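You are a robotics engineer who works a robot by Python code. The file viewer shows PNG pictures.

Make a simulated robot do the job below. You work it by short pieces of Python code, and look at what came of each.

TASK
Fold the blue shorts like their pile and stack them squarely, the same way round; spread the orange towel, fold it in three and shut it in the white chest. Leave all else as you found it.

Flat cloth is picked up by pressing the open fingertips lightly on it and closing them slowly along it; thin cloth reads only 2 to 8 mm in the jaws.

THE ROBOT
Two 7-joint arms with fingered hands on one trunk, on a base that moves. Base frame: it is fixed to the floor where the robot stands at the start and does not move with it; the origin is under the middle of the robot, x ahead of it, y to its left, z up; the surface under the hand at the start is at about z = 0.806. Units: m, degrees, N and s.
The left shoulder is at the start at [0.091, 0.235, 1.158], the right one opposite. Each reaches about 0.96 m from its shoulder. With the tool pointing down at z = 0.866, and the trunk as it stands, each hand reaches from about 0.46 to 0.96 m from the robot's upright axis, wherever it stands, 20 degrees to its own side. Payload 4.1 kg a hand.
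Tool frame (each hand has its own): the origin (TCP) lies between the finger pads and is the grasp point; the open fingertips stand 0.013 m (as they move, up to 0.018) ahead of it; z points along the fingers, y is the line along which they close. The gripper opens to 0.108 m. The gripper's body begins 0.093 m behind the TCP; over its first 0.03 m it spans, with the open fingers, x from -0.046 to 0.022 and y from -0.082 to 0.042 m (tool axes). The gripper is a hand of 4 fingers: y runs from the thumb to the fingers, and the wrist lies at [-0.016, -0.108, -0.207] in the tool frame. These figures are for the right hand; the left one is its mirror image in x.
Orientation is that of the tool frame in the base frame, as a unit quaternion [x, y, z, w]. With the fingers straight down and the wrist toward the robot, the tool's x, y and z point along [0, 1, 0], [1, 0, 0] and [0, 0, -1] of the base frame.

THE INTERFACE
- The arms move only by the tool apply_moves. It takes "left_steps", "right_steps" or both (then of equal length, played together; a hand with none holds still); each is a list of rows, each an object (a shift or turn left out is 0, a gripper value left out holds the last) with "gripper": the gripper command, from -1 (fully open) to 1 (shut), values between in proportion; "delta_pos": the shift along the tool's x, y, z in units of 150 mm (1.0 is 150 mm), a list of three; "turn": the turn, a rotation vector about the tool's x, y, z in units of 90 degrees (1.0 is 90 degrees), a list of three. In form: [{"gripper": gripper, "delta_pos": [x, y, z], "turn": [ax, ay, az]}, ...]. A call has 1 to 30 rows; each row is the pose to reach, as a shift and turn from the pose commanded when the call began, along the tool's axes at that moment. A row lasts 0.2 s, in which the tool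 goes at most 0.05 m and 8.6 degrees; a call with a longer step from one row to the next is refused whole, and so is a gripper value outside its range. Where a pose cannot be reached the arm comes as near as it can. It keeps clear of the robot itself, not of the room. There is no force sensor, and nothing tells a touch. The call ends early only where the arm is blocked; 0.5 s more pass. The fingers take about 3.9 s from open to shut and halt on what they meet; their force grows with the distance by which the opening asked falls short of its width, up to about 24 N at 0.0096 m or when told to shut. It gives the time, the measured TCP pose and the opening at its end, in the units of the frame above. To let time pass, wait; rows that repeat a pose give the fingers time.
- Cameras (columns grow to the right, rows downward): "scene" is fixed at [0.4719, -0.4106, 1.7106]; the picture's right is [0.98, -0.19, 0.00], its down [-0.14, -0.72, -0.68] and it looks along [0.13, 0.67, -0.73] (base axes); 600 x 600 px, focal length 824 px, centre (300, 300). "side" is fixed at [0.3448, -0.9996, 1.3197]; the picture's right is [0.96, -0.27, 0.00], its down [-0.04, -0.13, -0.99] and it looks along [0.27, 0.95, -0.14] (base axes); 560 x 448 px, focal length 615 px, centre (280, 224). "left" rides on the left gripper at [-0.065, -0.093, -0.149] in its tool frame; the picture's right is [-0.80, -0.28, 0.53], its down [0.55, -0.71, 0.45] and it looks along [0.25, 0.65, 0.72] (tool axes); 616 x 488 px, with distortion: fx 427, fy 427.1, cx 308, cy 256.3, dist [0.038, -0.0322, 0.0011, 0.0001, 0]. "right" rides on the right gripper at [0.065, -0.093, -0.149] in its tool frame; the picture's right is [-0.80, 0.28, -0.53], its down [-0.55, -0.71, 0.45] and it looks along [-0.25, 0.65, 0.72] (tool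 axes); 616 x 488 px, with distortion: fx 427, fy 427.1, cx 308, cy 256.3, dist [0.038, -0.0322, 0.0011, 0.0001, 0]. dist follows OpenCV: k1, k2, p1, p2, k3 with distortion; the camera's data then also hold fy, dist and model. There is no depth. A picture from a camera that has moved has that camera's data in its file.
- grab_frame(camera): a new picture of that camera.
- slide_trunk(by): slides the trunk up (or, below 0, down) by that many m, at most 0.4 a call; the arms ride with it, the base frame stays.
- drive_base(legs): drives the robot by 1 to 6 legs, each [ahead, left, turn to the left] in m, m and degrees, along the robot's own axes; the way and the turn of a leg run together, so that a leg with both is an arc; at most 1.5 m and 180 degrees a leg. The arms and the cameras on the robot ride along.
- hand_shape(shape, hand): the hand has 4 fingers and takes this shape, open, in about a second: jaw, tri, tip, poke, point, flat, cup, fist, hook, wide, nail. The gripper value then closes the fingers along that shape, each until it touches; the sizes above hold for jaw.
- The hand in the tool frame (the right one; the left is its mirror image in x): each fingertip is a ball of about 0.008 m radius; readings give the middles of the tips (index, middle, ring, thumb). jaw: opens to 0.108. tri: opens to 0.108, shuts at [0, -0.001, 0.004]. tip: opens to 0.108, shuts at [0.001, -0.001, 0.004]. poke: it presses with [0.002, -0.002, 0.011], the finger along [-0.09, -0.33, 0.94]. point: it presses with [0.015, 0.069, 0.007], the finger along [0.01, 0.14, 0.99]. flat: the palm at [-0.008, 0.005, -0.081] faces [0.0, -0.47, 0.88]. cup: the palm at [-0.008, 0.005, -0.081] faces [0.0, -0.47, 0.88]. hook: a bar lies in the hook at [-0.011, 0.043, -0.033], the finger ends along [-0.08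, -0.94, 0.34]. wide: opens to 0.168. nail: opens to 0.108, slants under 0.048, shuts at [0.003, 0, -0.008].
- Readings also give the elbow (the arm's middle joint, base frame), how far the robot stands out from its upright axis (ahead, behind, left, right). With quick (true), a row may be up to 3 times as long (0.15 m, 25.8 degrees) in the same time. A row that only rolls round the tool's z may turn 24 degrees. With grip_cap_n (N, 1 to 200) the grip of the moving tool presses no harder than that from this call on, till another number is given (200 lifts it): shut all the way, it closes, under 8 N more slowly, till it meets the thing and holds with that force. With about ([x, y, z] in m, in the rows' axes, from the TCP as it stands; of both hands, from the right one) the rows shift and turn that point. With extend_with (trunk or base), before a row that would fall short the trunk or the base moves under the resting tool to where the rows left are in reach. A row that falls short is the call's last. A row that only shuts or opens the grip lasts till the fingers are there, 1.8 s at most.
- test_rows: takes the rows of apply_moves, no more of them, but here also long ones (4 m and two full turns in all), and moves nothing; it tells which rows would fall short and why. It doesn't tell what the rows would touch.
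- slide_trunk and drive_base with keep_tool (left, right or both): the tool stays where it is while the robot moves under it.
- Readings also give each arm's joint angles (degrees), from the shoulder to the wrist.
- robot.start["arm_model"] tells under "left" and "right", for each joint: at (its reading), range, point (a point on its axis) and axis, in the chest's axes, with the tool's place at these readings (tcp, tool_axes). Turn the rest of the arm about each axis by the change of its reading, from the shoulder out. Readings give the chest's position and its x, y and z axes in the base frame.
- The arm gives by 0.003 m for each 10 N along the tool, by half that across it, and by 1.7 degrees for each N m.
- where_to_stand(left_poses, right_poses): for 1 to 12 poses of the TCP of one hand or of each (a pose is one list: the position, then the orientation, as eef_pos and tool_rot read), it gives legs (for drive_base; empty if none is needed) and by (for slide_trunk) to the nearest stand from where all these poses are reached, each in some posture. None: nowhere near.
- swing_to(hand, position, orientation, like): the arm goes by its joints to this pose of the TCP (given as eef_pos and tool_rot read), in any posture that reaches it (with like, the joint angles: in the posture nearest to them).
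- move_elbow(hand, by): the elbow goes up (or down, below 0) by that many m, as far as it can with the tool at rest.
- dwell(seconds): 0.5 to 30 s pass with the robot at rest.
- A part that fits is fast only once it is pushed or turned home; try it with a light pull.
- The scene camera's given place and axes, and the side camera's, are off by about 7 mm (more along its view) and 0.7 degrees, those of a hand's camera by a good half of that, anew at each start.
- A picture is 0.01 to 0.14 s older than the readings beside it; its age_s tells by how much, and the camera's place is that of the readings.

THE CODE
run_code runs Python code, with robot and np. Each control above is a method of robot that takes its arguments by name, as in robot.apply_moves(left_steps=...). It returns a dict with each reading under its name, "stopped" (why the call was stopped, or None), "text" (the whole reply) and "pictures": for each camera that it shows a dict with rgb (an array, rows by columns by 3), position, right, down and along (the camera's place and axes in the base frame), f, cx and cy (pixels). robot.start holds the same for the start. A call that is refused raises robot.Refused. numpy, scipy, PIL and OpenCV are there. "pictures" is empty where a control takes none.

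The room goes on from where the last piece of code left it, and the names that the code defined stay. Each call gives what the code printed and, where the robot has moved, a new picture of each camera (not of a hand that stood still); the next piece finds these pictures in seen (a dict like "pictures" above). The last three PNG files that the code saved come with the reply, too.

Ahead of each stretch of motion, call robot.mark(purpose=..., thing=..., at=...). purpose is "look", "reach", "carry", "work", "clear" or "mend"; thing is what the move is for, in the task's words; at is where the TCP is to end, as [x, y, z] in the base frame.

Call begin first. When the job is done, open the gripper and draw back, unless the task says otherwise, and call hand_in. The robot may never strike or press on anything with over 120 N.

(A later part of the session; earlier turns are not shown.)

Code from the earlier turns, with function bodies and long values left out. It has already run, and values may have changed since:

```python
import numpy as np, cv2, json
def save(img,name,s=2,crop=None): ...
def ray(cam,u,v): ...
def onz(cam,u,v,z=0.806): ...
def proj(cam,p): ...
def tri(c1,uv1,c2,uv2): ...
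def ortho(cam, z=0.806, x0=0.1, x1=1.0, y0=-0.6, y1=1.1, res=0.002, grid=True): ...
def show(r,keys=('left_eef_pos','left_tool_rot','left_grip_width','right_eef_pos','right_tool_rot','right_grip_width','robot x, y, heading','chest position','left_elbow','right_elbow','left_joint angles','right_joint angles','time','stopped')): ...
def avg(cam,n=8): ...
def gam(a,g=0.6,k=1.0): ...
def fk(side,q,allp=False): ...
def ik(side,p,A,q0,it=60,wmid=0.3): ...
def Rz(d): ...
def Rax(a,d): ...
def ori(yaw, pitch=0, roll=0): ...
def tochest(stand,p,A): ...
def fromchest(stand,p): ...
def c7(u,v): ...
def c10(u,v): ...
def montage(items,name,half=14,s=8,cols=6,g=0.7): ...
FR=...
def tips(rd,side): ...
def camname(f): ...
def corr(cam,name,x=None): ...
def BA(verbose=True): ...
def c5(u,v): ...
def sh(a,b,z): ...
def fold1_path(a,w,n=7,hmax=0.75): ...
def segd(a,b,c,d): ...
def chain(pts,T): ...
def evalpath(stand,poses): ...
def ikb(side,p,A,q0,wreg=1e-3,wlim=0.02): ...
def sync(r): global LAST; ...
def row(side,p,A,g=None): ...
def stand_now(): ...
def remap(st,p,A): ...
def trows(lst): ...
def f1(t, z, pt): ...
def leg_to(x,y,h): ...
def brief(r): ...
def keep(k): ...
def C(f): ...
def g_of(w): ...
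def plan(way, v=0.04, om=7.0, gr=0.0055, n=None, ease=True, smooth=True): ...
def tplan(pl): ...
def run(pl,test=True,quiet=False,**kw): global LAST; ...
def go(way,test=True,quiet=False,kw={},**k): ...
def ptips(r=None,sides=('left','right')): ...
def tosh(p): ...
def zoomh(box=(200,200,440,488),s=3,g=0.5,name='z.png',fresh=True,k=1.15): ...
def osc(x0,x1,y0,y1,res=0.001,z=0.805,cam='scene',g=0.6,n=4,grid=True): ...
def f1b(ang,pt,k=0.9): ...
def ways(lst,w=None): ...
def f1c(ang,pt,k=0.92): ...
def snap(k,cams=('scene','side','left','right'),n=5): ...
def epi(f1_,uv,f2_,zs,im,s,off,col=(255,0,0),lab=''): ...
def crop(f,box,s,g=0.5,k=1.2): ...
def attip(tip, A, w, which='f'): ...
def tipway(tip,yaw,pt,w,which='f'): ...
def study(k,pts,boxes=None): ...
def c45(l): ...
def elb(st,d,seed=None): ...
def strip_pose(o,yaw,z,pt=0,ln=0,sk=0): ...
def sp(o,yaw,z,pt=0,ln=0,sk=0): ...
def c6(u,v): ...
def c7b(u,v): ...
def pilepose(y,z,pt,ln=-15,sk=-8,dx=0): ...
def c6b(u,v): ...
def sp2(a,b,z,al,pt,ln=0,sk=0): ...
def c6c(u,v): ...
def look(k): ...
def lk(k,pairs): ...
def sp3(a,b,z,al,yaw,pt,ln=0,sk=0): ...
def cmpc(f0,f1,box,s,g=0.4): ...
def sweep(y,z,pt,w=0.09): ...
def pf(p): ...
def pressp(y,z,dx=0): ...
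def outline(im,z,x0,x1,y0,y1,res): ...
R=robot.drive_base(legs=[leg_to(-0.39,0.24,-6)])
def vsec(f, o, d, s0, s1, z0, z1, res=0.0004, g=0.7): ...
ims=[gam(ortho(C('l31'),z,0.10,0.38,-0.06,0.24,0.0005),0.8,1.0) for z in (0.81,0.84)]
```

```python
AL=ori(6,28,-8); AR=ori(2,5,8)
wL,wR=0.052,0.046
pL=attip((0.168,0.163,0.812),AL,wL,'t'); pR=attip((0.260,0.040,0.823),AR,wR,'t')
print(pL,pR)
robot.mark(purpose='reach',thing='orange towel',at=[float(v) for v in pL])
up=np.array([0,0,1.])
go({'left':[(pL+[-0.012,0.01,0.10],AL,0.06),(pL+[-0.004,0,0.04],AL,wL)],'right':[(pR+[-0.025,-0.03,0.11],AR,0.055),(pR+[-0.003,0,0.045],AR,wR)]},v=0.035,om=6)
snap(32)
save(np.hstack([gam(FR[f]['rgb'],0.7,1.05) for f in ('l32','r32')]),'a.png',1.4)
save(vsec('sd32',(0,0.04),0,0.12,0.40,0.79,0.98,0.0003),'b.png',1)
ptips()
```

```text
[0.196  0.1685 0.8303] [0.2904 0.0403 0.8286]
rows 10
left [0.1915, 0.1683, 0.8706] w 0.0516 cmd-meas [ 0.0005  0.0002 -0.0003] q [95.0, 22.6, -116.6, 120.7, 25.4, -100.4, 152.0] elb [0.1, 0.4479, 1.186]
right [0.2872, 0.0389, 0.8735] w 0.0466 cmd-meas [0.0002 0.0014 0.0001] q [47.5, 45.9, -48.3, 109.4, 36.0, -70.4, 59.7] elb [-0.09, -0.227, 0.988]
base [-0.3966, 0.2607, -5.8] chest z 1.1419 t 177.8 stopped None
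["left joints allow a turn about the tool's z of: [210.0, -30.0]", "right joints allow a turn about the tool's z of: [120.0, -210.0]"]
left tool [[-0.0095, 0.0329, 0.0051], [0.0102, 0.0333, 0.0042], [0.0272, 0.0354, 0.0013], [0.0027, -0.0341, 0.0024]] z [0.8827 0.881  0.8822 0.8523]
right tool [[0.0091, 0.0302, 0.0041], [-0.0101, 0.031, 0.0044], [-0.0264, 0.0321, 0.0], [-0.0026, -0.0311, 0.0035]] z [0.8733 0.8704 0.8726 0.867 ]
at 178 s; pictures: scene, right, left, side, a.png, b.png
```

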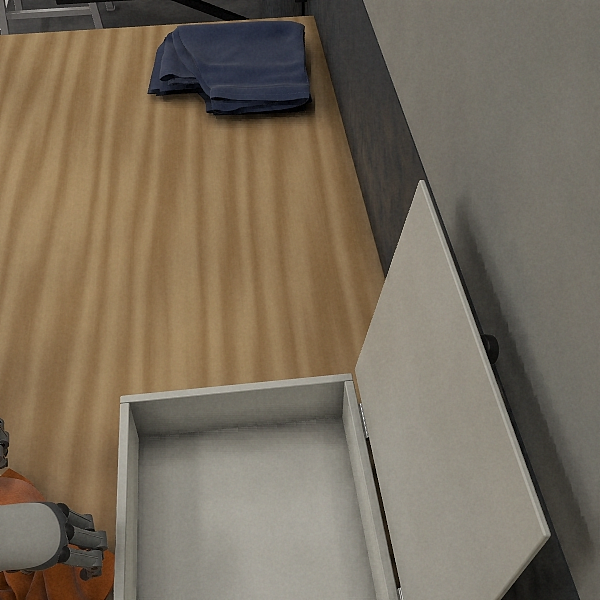

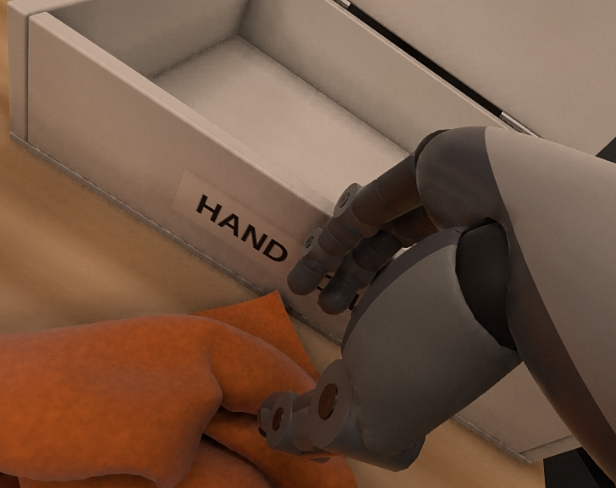

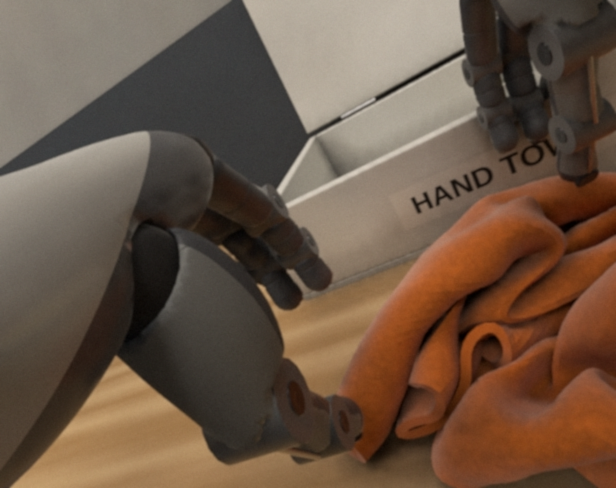

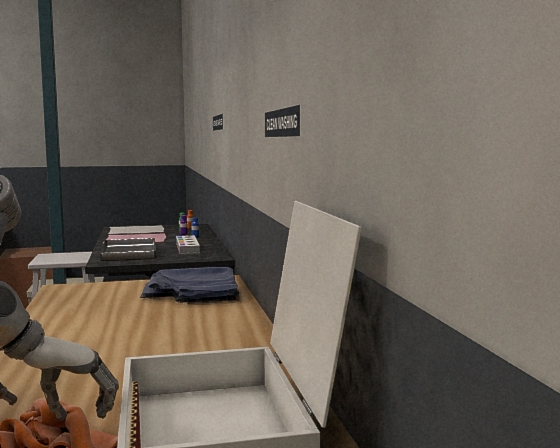

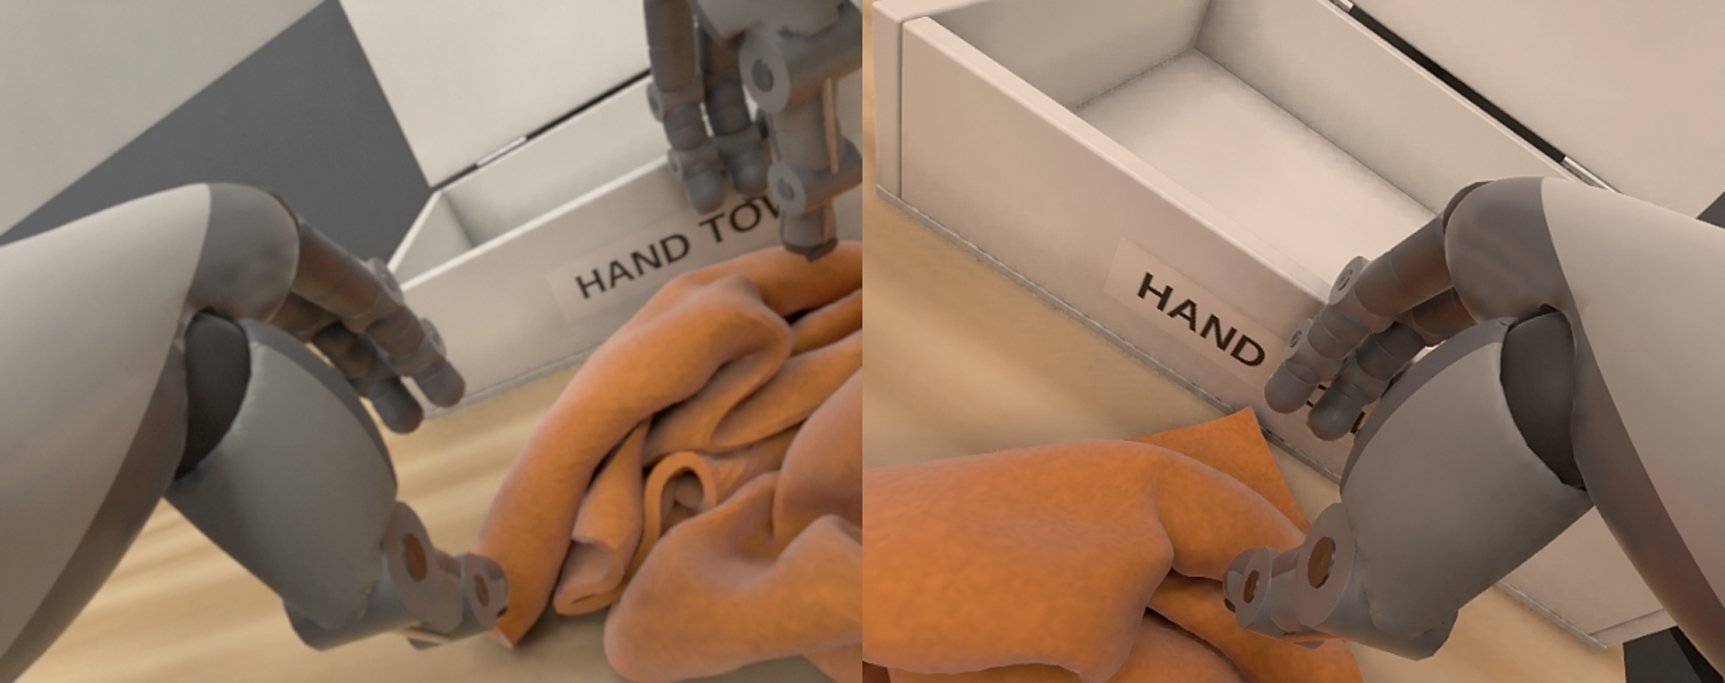

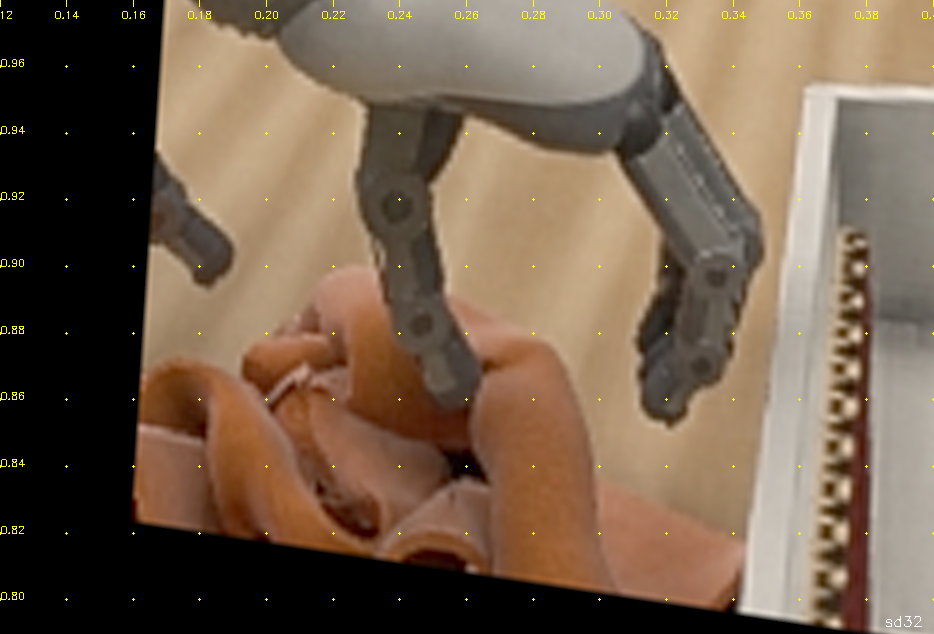

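```python
print(tri(C('l31'),(349,426),C('l32'),(365,462)), onz(C('l32'),365,462,0.809), onz(C('l31'),349,426,0.809))
print('2nd loop low end',tri(C('l31'),(300+258/4,190+875/4),C('l32'),(396,435)))
im=crop('l32',(280,300,500,488),5,0.7,1.05)
for p,c in (((0.168,0.163,0.812),(0,255,0)),((0.186,0.166,0.8115),(0,255,255)),((0.181,0.181,0.8177),(255,0,255))):
    uv,Z=proj(C('l32'),np.array([p])); cv2.circle(im,(int((uv[0,0]-280)*5),int((uv[0,1]-300)*5)),int(0.008*427/Z[0]*5) if c!=(255,0,255) else 4,c,1)
save(im,'a.png',1)
```

```text
(array([0.1804, 0.1769, 0.8075]), np.float64(0.0012277990815369787)) [0.179  0.1768 0.809 ] [0.18   0.1758 0.809 ]
2nd loop low end (array([0.1899, 0.1607, 0.8076]), np.float64(0.001107439889032606))
at 178 s; pictures: a.png
```

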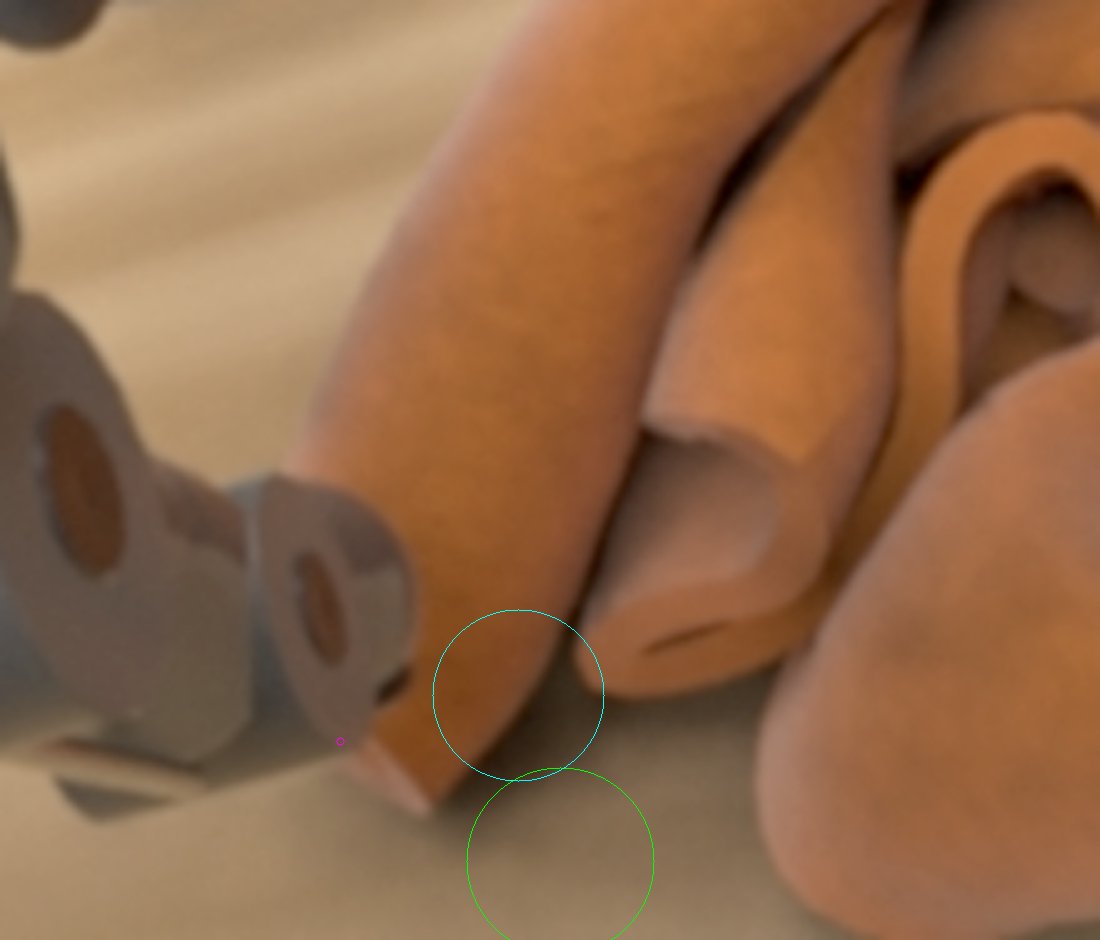

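```python
AR=ori(2,12,8); wR=0.040
pR0=np.array([0.286,0.040,0.828]); pR1=np.array([0.280,0.040,0.827])
pL0=attip((0.169,0.162,0.814),AL,wL,'t'); pL1=attip((0.190,0.165,0.8135),AL,0.0,'t')
print(pL0,pL1)
robot.mark(purpose='reach',thing='orange towel',at=[float(v) for v in pL1])
go({'left':[(pL0,AL,wL)],'right':[(pR0,AR,wR)]},v=0.015,om=3,quiet=True,kw=dict(grip_cap_n=16))
snap(33,('side','left','right'),3)
go({'left':[(pL1,AL,0.0),(None,None,0.0)],'right':[(pR1,AR,0.0),(None,None,0.0)]},gr=0.005,ease=False)
snap(34)
save(np.vstack([np.hstack([gam(FR[f]['rgb'],0.7,1.05) for f in ('l33','r33')]),np.hstack([gam(FR[f]['rgb'],0.7,1.05) for f in ('l34','r34')])]),'a.png',1.3)
save(np.hstack([vsec(f,(0,0.04),0,0.16,0.40,0.79,0.98,0.0003) for f in ('sd33','sd34')]),'b.png',1)
ptips()
```

```text
[0.197  0.1675 0.8323] [0.1954 0.1664 0.8197]
rows 11
left [0.1948, 0.1659, 0.8208] w 0.0 cmd-meas [ 0.0006  0.0005 -0.0011] q [90.6, 19.4, -119.8, 115.1, 21.9, -99.0, 153.7] elb [0.099, 0.439, 1.148]
right [0.2798, 0.0387, 0.8274] w 0.0084 cmd-meas [ 0.0002  0.0013 -0.0004] q [39.4, 44.0, -49.3, 109.7, 21.3, -63.5, 62.7] elb [-0.123, -0.225, 0.943]
base [-0.3965, 0.2607, -5.8] chest z 1.1414 t 182.3 stopped None
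["left joints allow a turn about the tool's z of: [220.0, -20.0]", "right joints allow a turn about the tool's z of: [110.0, -50.0]"]
left tool [[-0.0095, 0.006, 0.006], [0.0097, 0.0061, 0.0065], [0.0271, 0.0031, 0.0], [-0.0004, -0.0138, 0.0046]] z [0.8196 0.8166 0.8185 0.8104]
right tool [[0.0088, 0.0104, 0.0043], [-0.01, 0.0121, 0.0033], [-0.0269, 0.0088, 0.0001], [0.0011, -0.0071, 0.0005]] z [0.8265 0.8253 0.8254 0.8256]
at 183 s; pictures: scene, right, left, side, a.png, b.png
```

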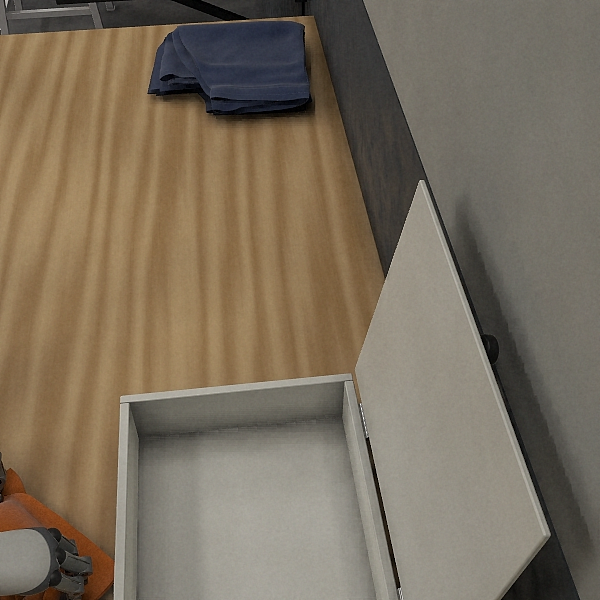

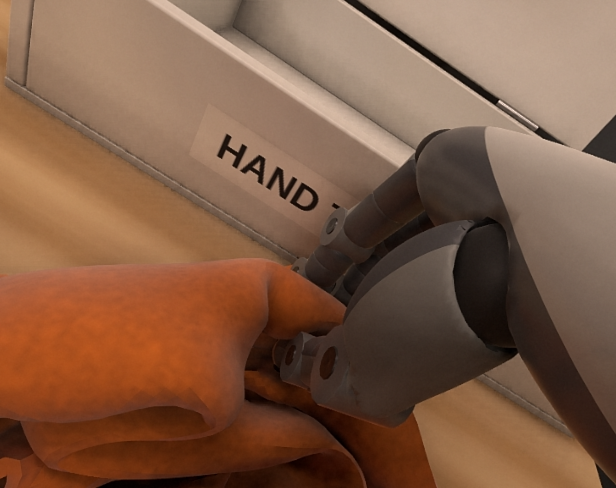

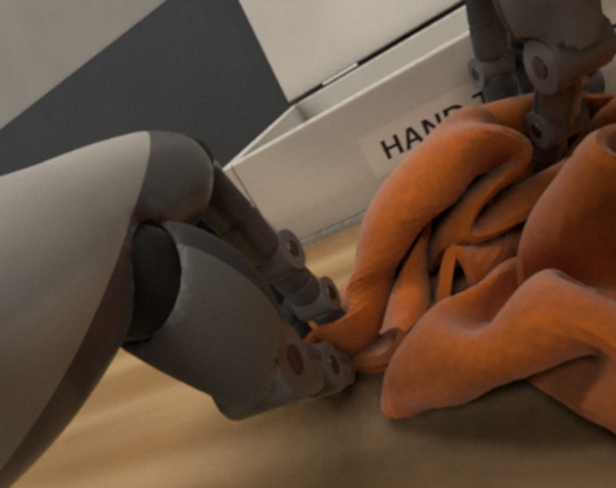

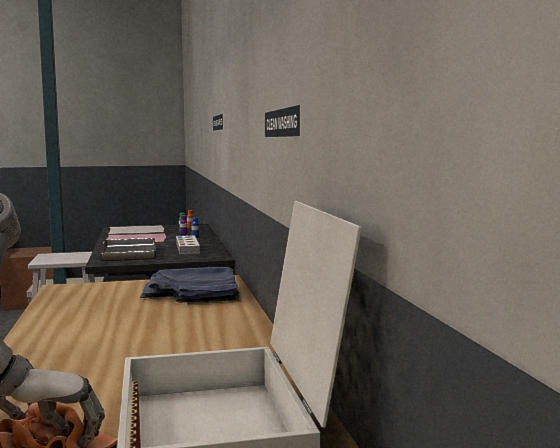

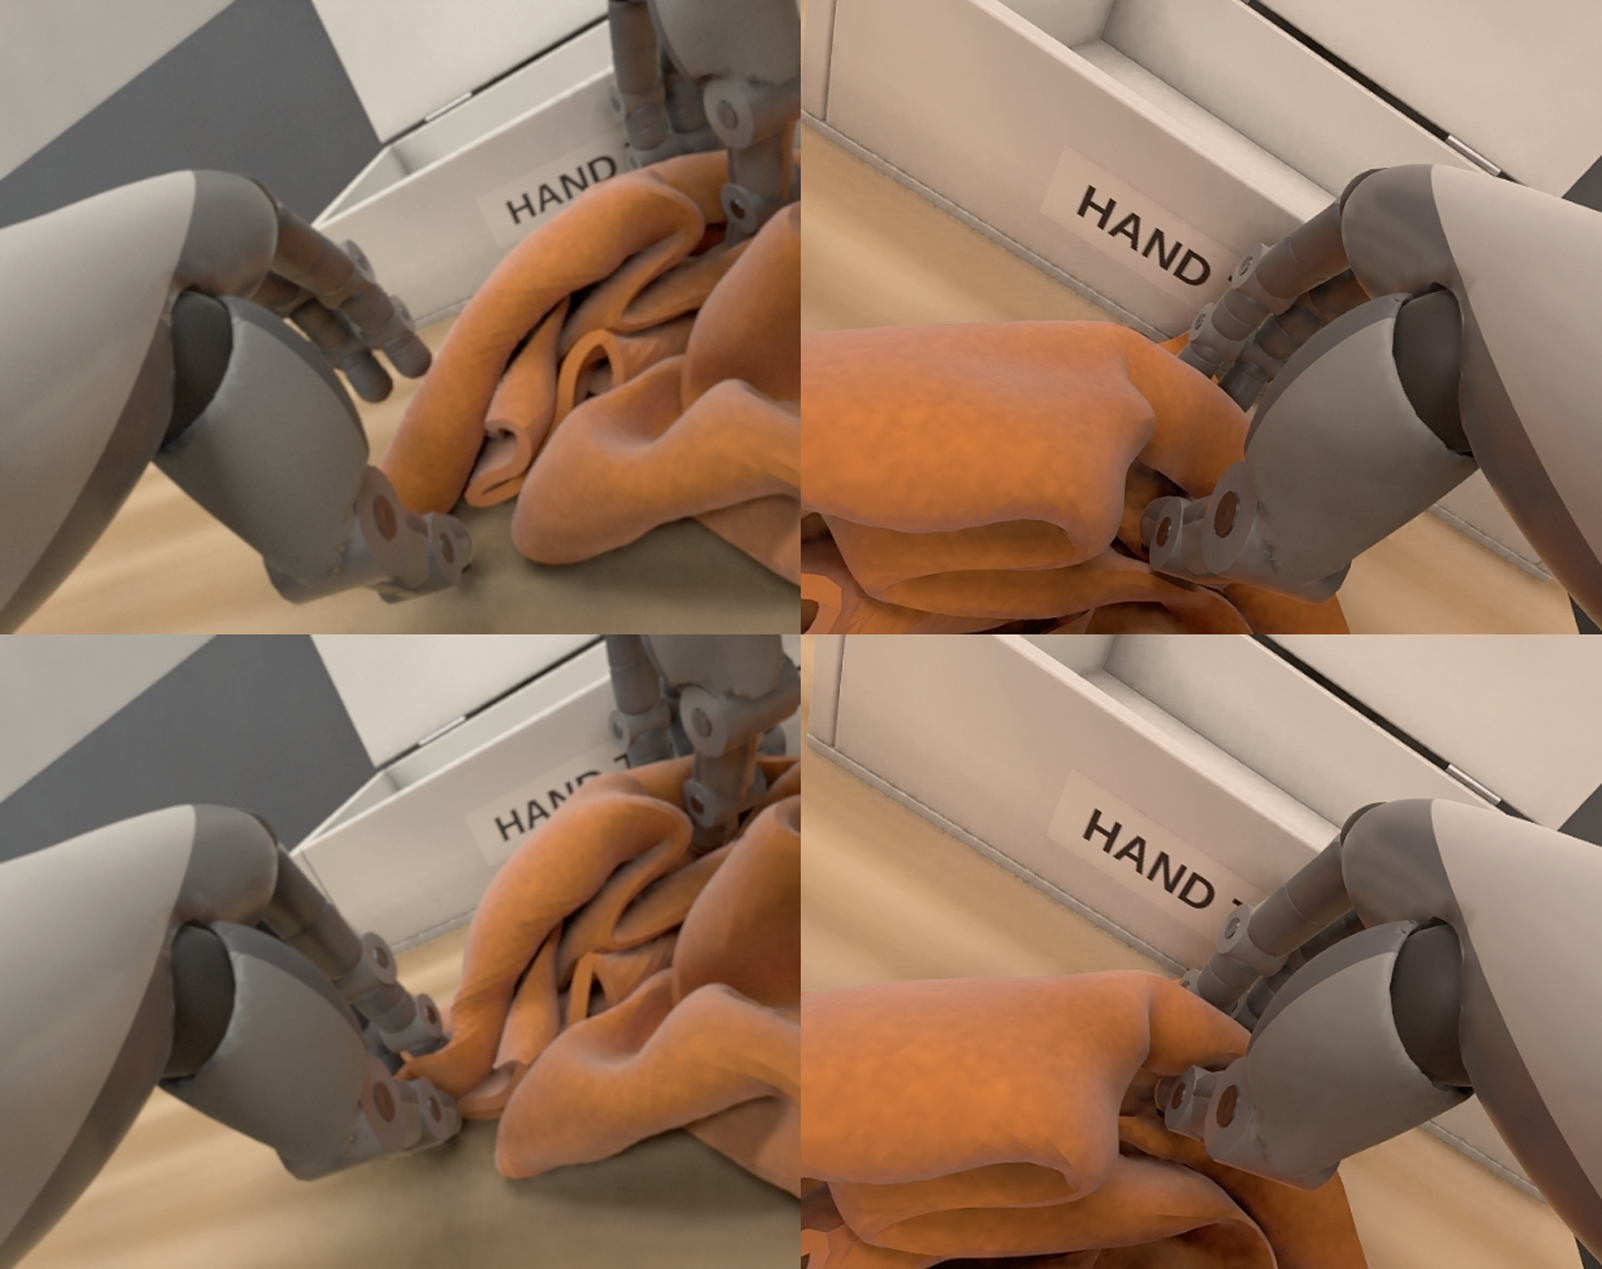

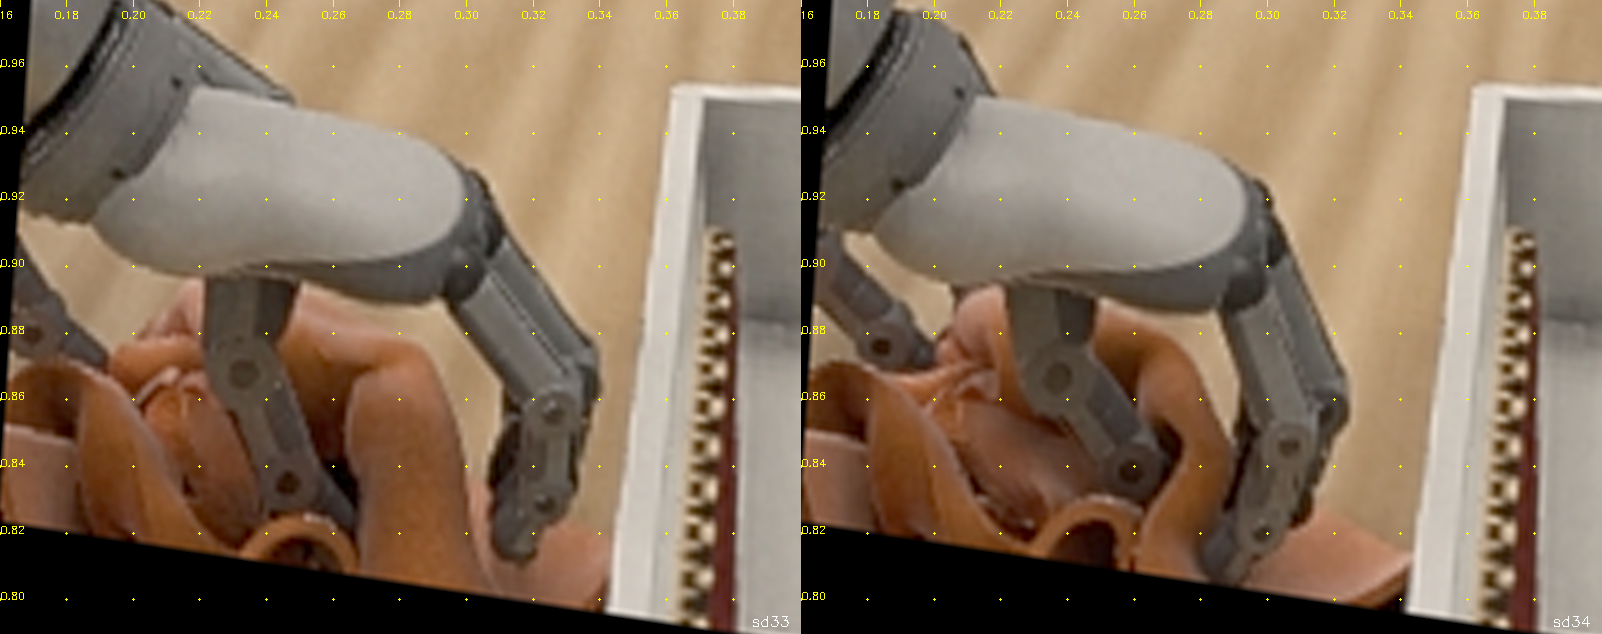

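```python
robot.mark(purpose='carry',thing='orange towel',at=[0.22,0.21,0.98])
go({'left':[((0.197,0.170,0.87),ori(2,26,-8),None),((0.215,0.21,0.98),ori(-22,12,-8),None)],'right':[((0.274,0.04,0.875),ori(0,12,8),None),((0.255,0.055,0.98),ori(-8,12,8),None)]},v=0.025,om=5)
snap(35)
save(np.hstack([gam(FR[f]['rgb'],0.7,1.05) for f in ('l35','r35')]),'a.png',1.4)
save(np.hstack([crop('sd35',(0,250,200,448),4,0.7,1.1),crop('sc35',(0,402,200,600),4,0.7,1.1)]),'b.png',1)
ptips()
```

```text
rows 10
left [0.2146, 0.2099, 0.9795] w 0.0 cmd-meas [0.0004 0.0001 0.0005] q [108.9, 51.0, -116.8, 126.8, 27.1, -49.2, 121.7] elb [0.051, 0.604, 1.317]
right [0.2544, 0.0548, 0.9798] w 0.0067 cmd-meas [0.0006 0.0002 0.0002] q [51.5, 45.2, -44.1, 122.9, 29.1, -89.9, 73.5] elb [-0.072, -0.22, 1.008]
base [-0.3965, 0.2607, -5.8] chest z 1.1428 t 185.8 stopped None
["left joints allow a turn about the tool's z of: [360.0, -80.0]", "right joints allow a turn about the tool's z of: [90.0, -240.0]"]
left tool [[-0.0065, 0.0063, 0.0066], [0.0102, 0.0035, 0.0043], [0.0266, 0.0014, -0.0009], [0.0002, -0.011, 0.0039]] z [0.9753 0.9747 0.977  0.9734]
right tool [[0.0088, 0.0104, 0.0043], [-0.01, 0.0121, 0.0033], [-0.0263, 0.0065, -0.0001], [0.0011, -0.0071, 0.0005]] z [0.979  0.9777 0.9775 0.978 ]
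at 186 s; pictures: scene, right, left, side, a.png, b.png
```

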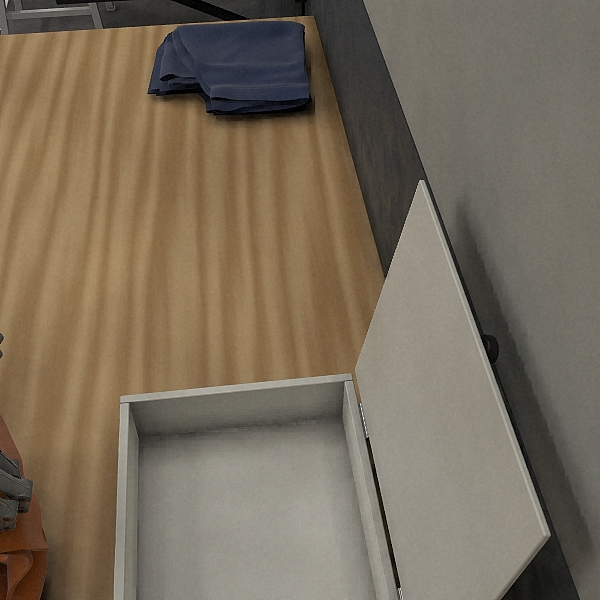

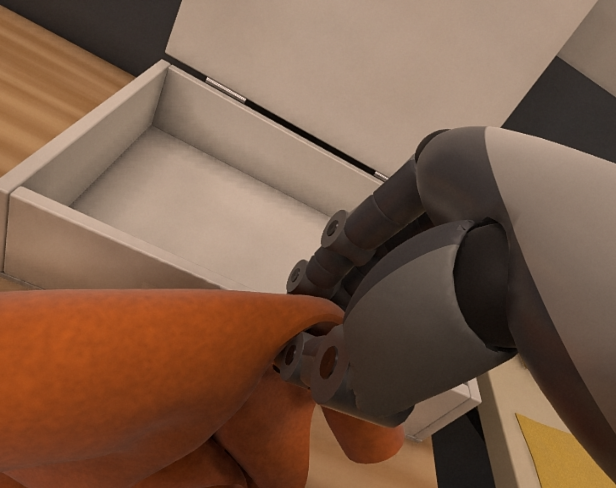

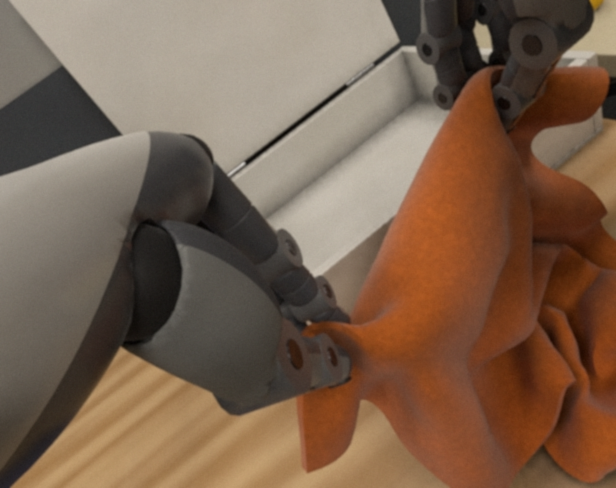

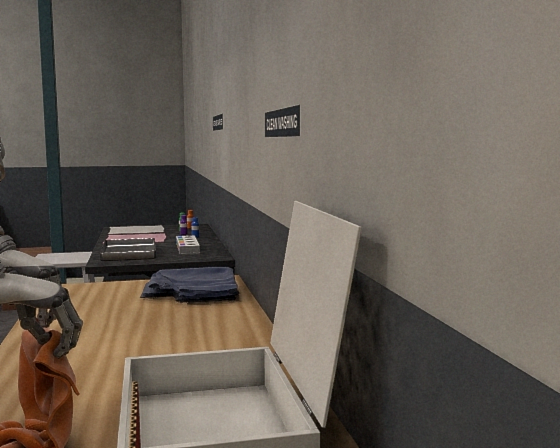

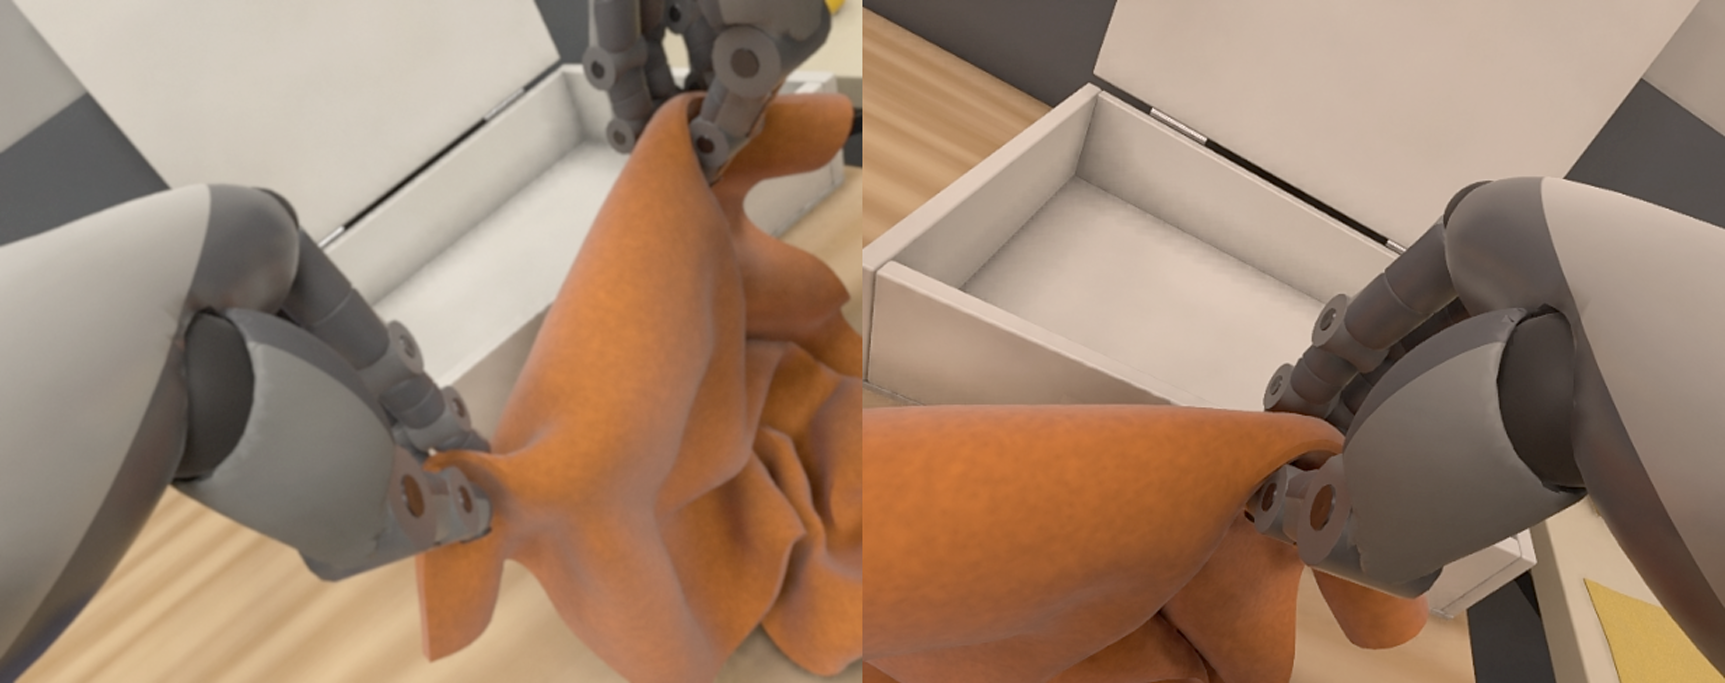

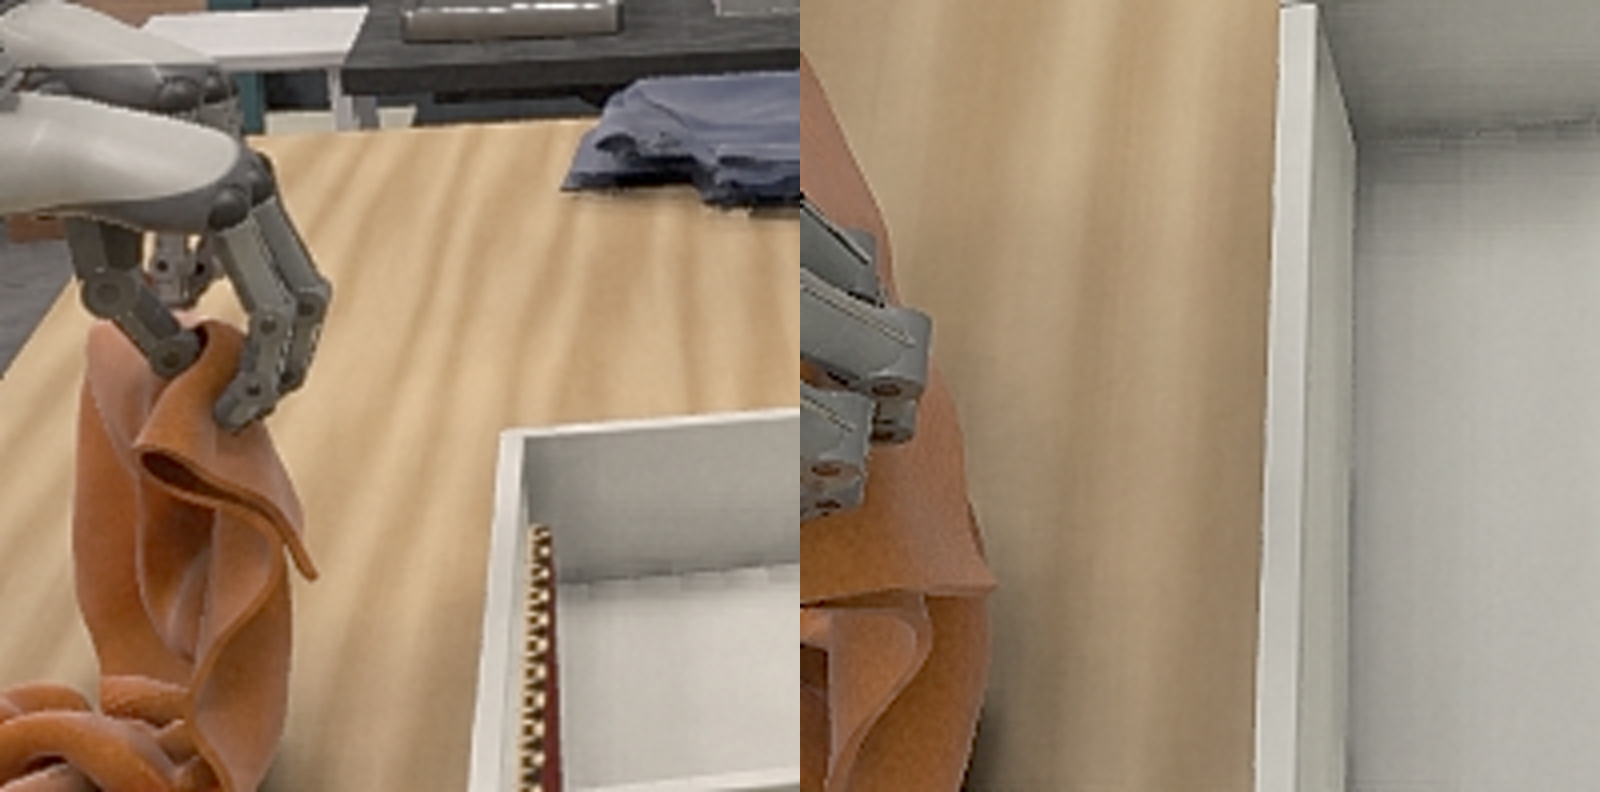

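```python
def tilt(A,pt,h=0): return Rz(h)@Rax([0,1,0],-pt)@Rz(-h)@A
AL1=ori(-50,0,-6); AR1=ori(-15,5,8)
seed={'left':LAST['left_joint angles'],'right':LAST['right_joint angles']}
for st in [stand_now()]:
    for z,pt in ((1.1,15),(1.25,28),(1.38,38)):
        d={'left':(np.array([0.235,0.275,z]),tilt(AL1,pt)),'right':(np.array([0.255,0.105,z]),tilt(AR1,pt))}
        print(z,elb(st,d,seed))
for bx in (-0.33,-0.26):
  st=(bx,0.58,-3.7,0); print(st)
  L=[]
  for x,z,pt in ((0.28,1.33,38),(0.38,1.15,25),(0.55,0.95,18),(0.68,0.825,15)):
        d={'left':(np.array([x+0.02,0.64,z]),tilt(AL1,pt)),'right':(np.array([x-0.02,0.47,z]),tilt(AR1,pt))}
        print('  ',z,elb(st,d,seed)); L.append((st,d))
  print(trows(L))
```

```text
1.1 [('l', 0.0, 19, [119, 66, -111, 124, 68, -31, 55], [-0.02, 0.68, 1.37]), ('r', 0.0, 17, [74, 50, -57, 126, 35, -95, 95], [-0.02, -0.21, 1.14])]
1.25 [('l', 0.0, 21, [127, 70, -100, 122, 77, -40, 45], [-0.05, 0.69, 1.4]), ('r', 0.0, 18, [86, 53, -53, 125, 37, -96, 94], [-0.02, -0.21, 1.22])]
1.38 [('l', 0.0, 30, [131, 70, -89, 113, 83, -49, 34], [-0.07, 0.68, 1.42]), ('r', 0.0, 19, [94, 51, -47, 118, 35, -95, 86], [-0.02, -0.19, 1.26])]
(-0.33, 0.58, -3.7, 0)
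   1.33 [('l', 0.0, 23, [131, 75, -96, 120, 78, -41, 37], [-0.03, 1.04, 1.41]), ('r', 0.0, 10, [102, 58, -62, 133, 40, -101, 106], [0.04, 0.13, 1.31])]
   1.15 [('l', 0.0, 34, [117, 64, -108, 109, 75, -26, 36], [0.05, 1.0, 1.36]), ('r', 0.0, 19, [76, 44, -57, 121, 25, -96, 94], [0.09, 0.15, 1.14])]
   0.95 [('l', 0.0, 56, [81, 36, -72, 58, 91, -39, -13], [0.16, 0.89, 1.14]), ('r', 0.0, 47, [63, 25, -54, 77, 12, -66, 80], [0.09, 0.25, 1.01])]
   0.825 [('l', 0.096, 1, [81, 18, -146, 21, 48, 24, 83], [0.16, 0.8, 1.08]), ('r', 0.032, 1, [82, 4, -145, 19, 77, -16, 105], [0.12, 0.39, 1.06])]
left hand would fall short: row 4 (row 4: the arm is stretched; short by 0.136 m and 3.0 degrees; no clear posture reaches the last pose from here; it does with the base 0.2 m ahead and 0.0 to the left; with extend_with the robot looks for a place from which the rows are in reach) ; right hand would fall short: row 4 (row 4: the arm is stretched; short by 0.045 m and 1.0 degrees; no clear posture reaches the last pos
(-0.26, 0.58, -3.7, 0)
   1.33 [('l', 0.0, 13, [134, 79, -93, 131, 77, -46, 43], [0.01, 1.06, 1.41]), ('r', 0.0, 1, [102, 56, -52, 143, 46, -114, 109], [0.11, 0.14, 1.31])]
   1.15 [('l', 0.0, 21, [123, 70, -113, 122, 62, -27, 51], [0.08, 1.02, 1.38]), ('r', 0.0, 9, [83, 51, -65, 134, 31, -101, 107], [0.14, 0.13, 1.19])]
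   0.95 [('l', 0.0, 46, [93, 49, -101, 84, 83, -21, 16], [0.2, 0.95, 1.23]), ('r', 0.0, 38, [58, 29, -54, 94, 9, -77, 83], [0.14, 0.21, 0.99])]
   0.825 [('l', 0.04, 1, [81, 19, -146, 18, 38, 32, 94], [0.23, 0.8, 1.08]), ('r', 0.0, 36, [65, 13, -62, 42, 12, -43, 83], [0.17, 0.33, 1.0])]
left hand would fall short: row 4 (row 4: joint 3 at its end (1 is at the shoulder); short by 0.061 m and 1.0 degrees; no clear posture reaches the last pose from here; it does with the base 0.1 m ahead and 0.0 to the left and the trunk moved by -0.15; with extend_with the robot looks for a place from which the rows are in reach)
at 186 s; pictures: scene, side
```

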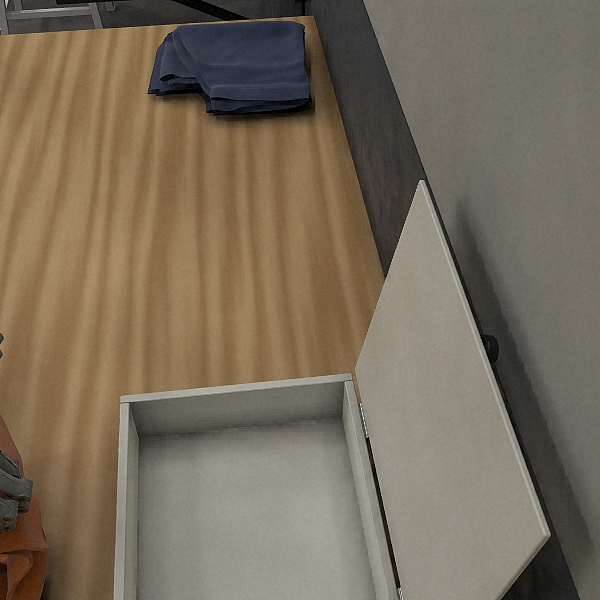

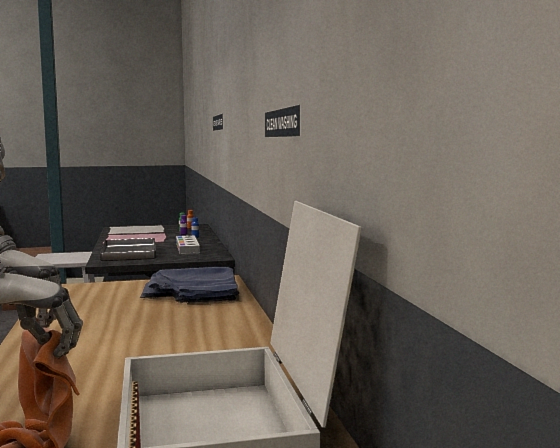

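```python
robot.mark(purpose='carry',thing='orange towel',at=[0.245,0.27,1.34])
go({'left':[((0.225,0.235,1.15),tilt(ori(-35,4,-7),16),None),((0.245,0.27,1.34),tilt(ori(-42,0,-6),32),None)],'right':[((0.25,0.07,1.15),tilt(ori(-12,8,8),14),None),((0.26,0.103,1.34),tilt(AR1,32),None)]},v=0.035,om=5)
snap(36)
save(np.hstack([gam(FR[f]['rgb'],0.7,1.05) for f in ('l36','r36')]),'a.png',1.4)
save(np.hstack([crop('sd36',(0,80,200,448),2.5,0.7,1.1),crop('sc36',(0,232,200,600),2.5,0.7,1.1)]),'b.png',1)
ptips()
```

```text
rows 12
left [0.2439, 0.2704, 1.3398] w 0.0 cmd-meas [ 0.0011 -0.0004  0.0002] q [148.1, 65.1, -117.2, 115.0, 82.1, -34.1, 51.4] elb [-0.115, 0.652, 1.477]
right [0.2589, 0.1034, 1.3392] w 0.007 cmd-meas [ 0.0011 -0.0004  0.0008] q [84.9, 41.7, -35.3, 116.9, 30.8, -103.9, 76.4] elb [0.01, -0.151, 1.198]
base [-0.3965, 0.2607, -5.8] chest z 1.1426 t 189.5 stopped None
["left joints allow a turn about the tool's z of: [190.0, -90.0]", "right joints allow a turn about the tool's z of: [80.0, -250.0]"]
left tool [[-0.006, 0.0066, 0.0061], [0.0102, 0.0039, 0.0051], [0.0266, 0.0014, -0.0009], [-0.0004, -0.0101, 0.0041]] z [1.3354 1.3395 1.3481 1.3321]
right tool [[0.0088, 0.0104, 0.0043], [-0.01, 0.0121, 0.0033], [-0.0263, 0.0065, -0.0001], [0.0018, -0.0065, 0.001]] z [1.3442 1.3412 1.3364 1.3351]
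at 190 s; pictures: scene, right, left, side, a.png, b.png
```

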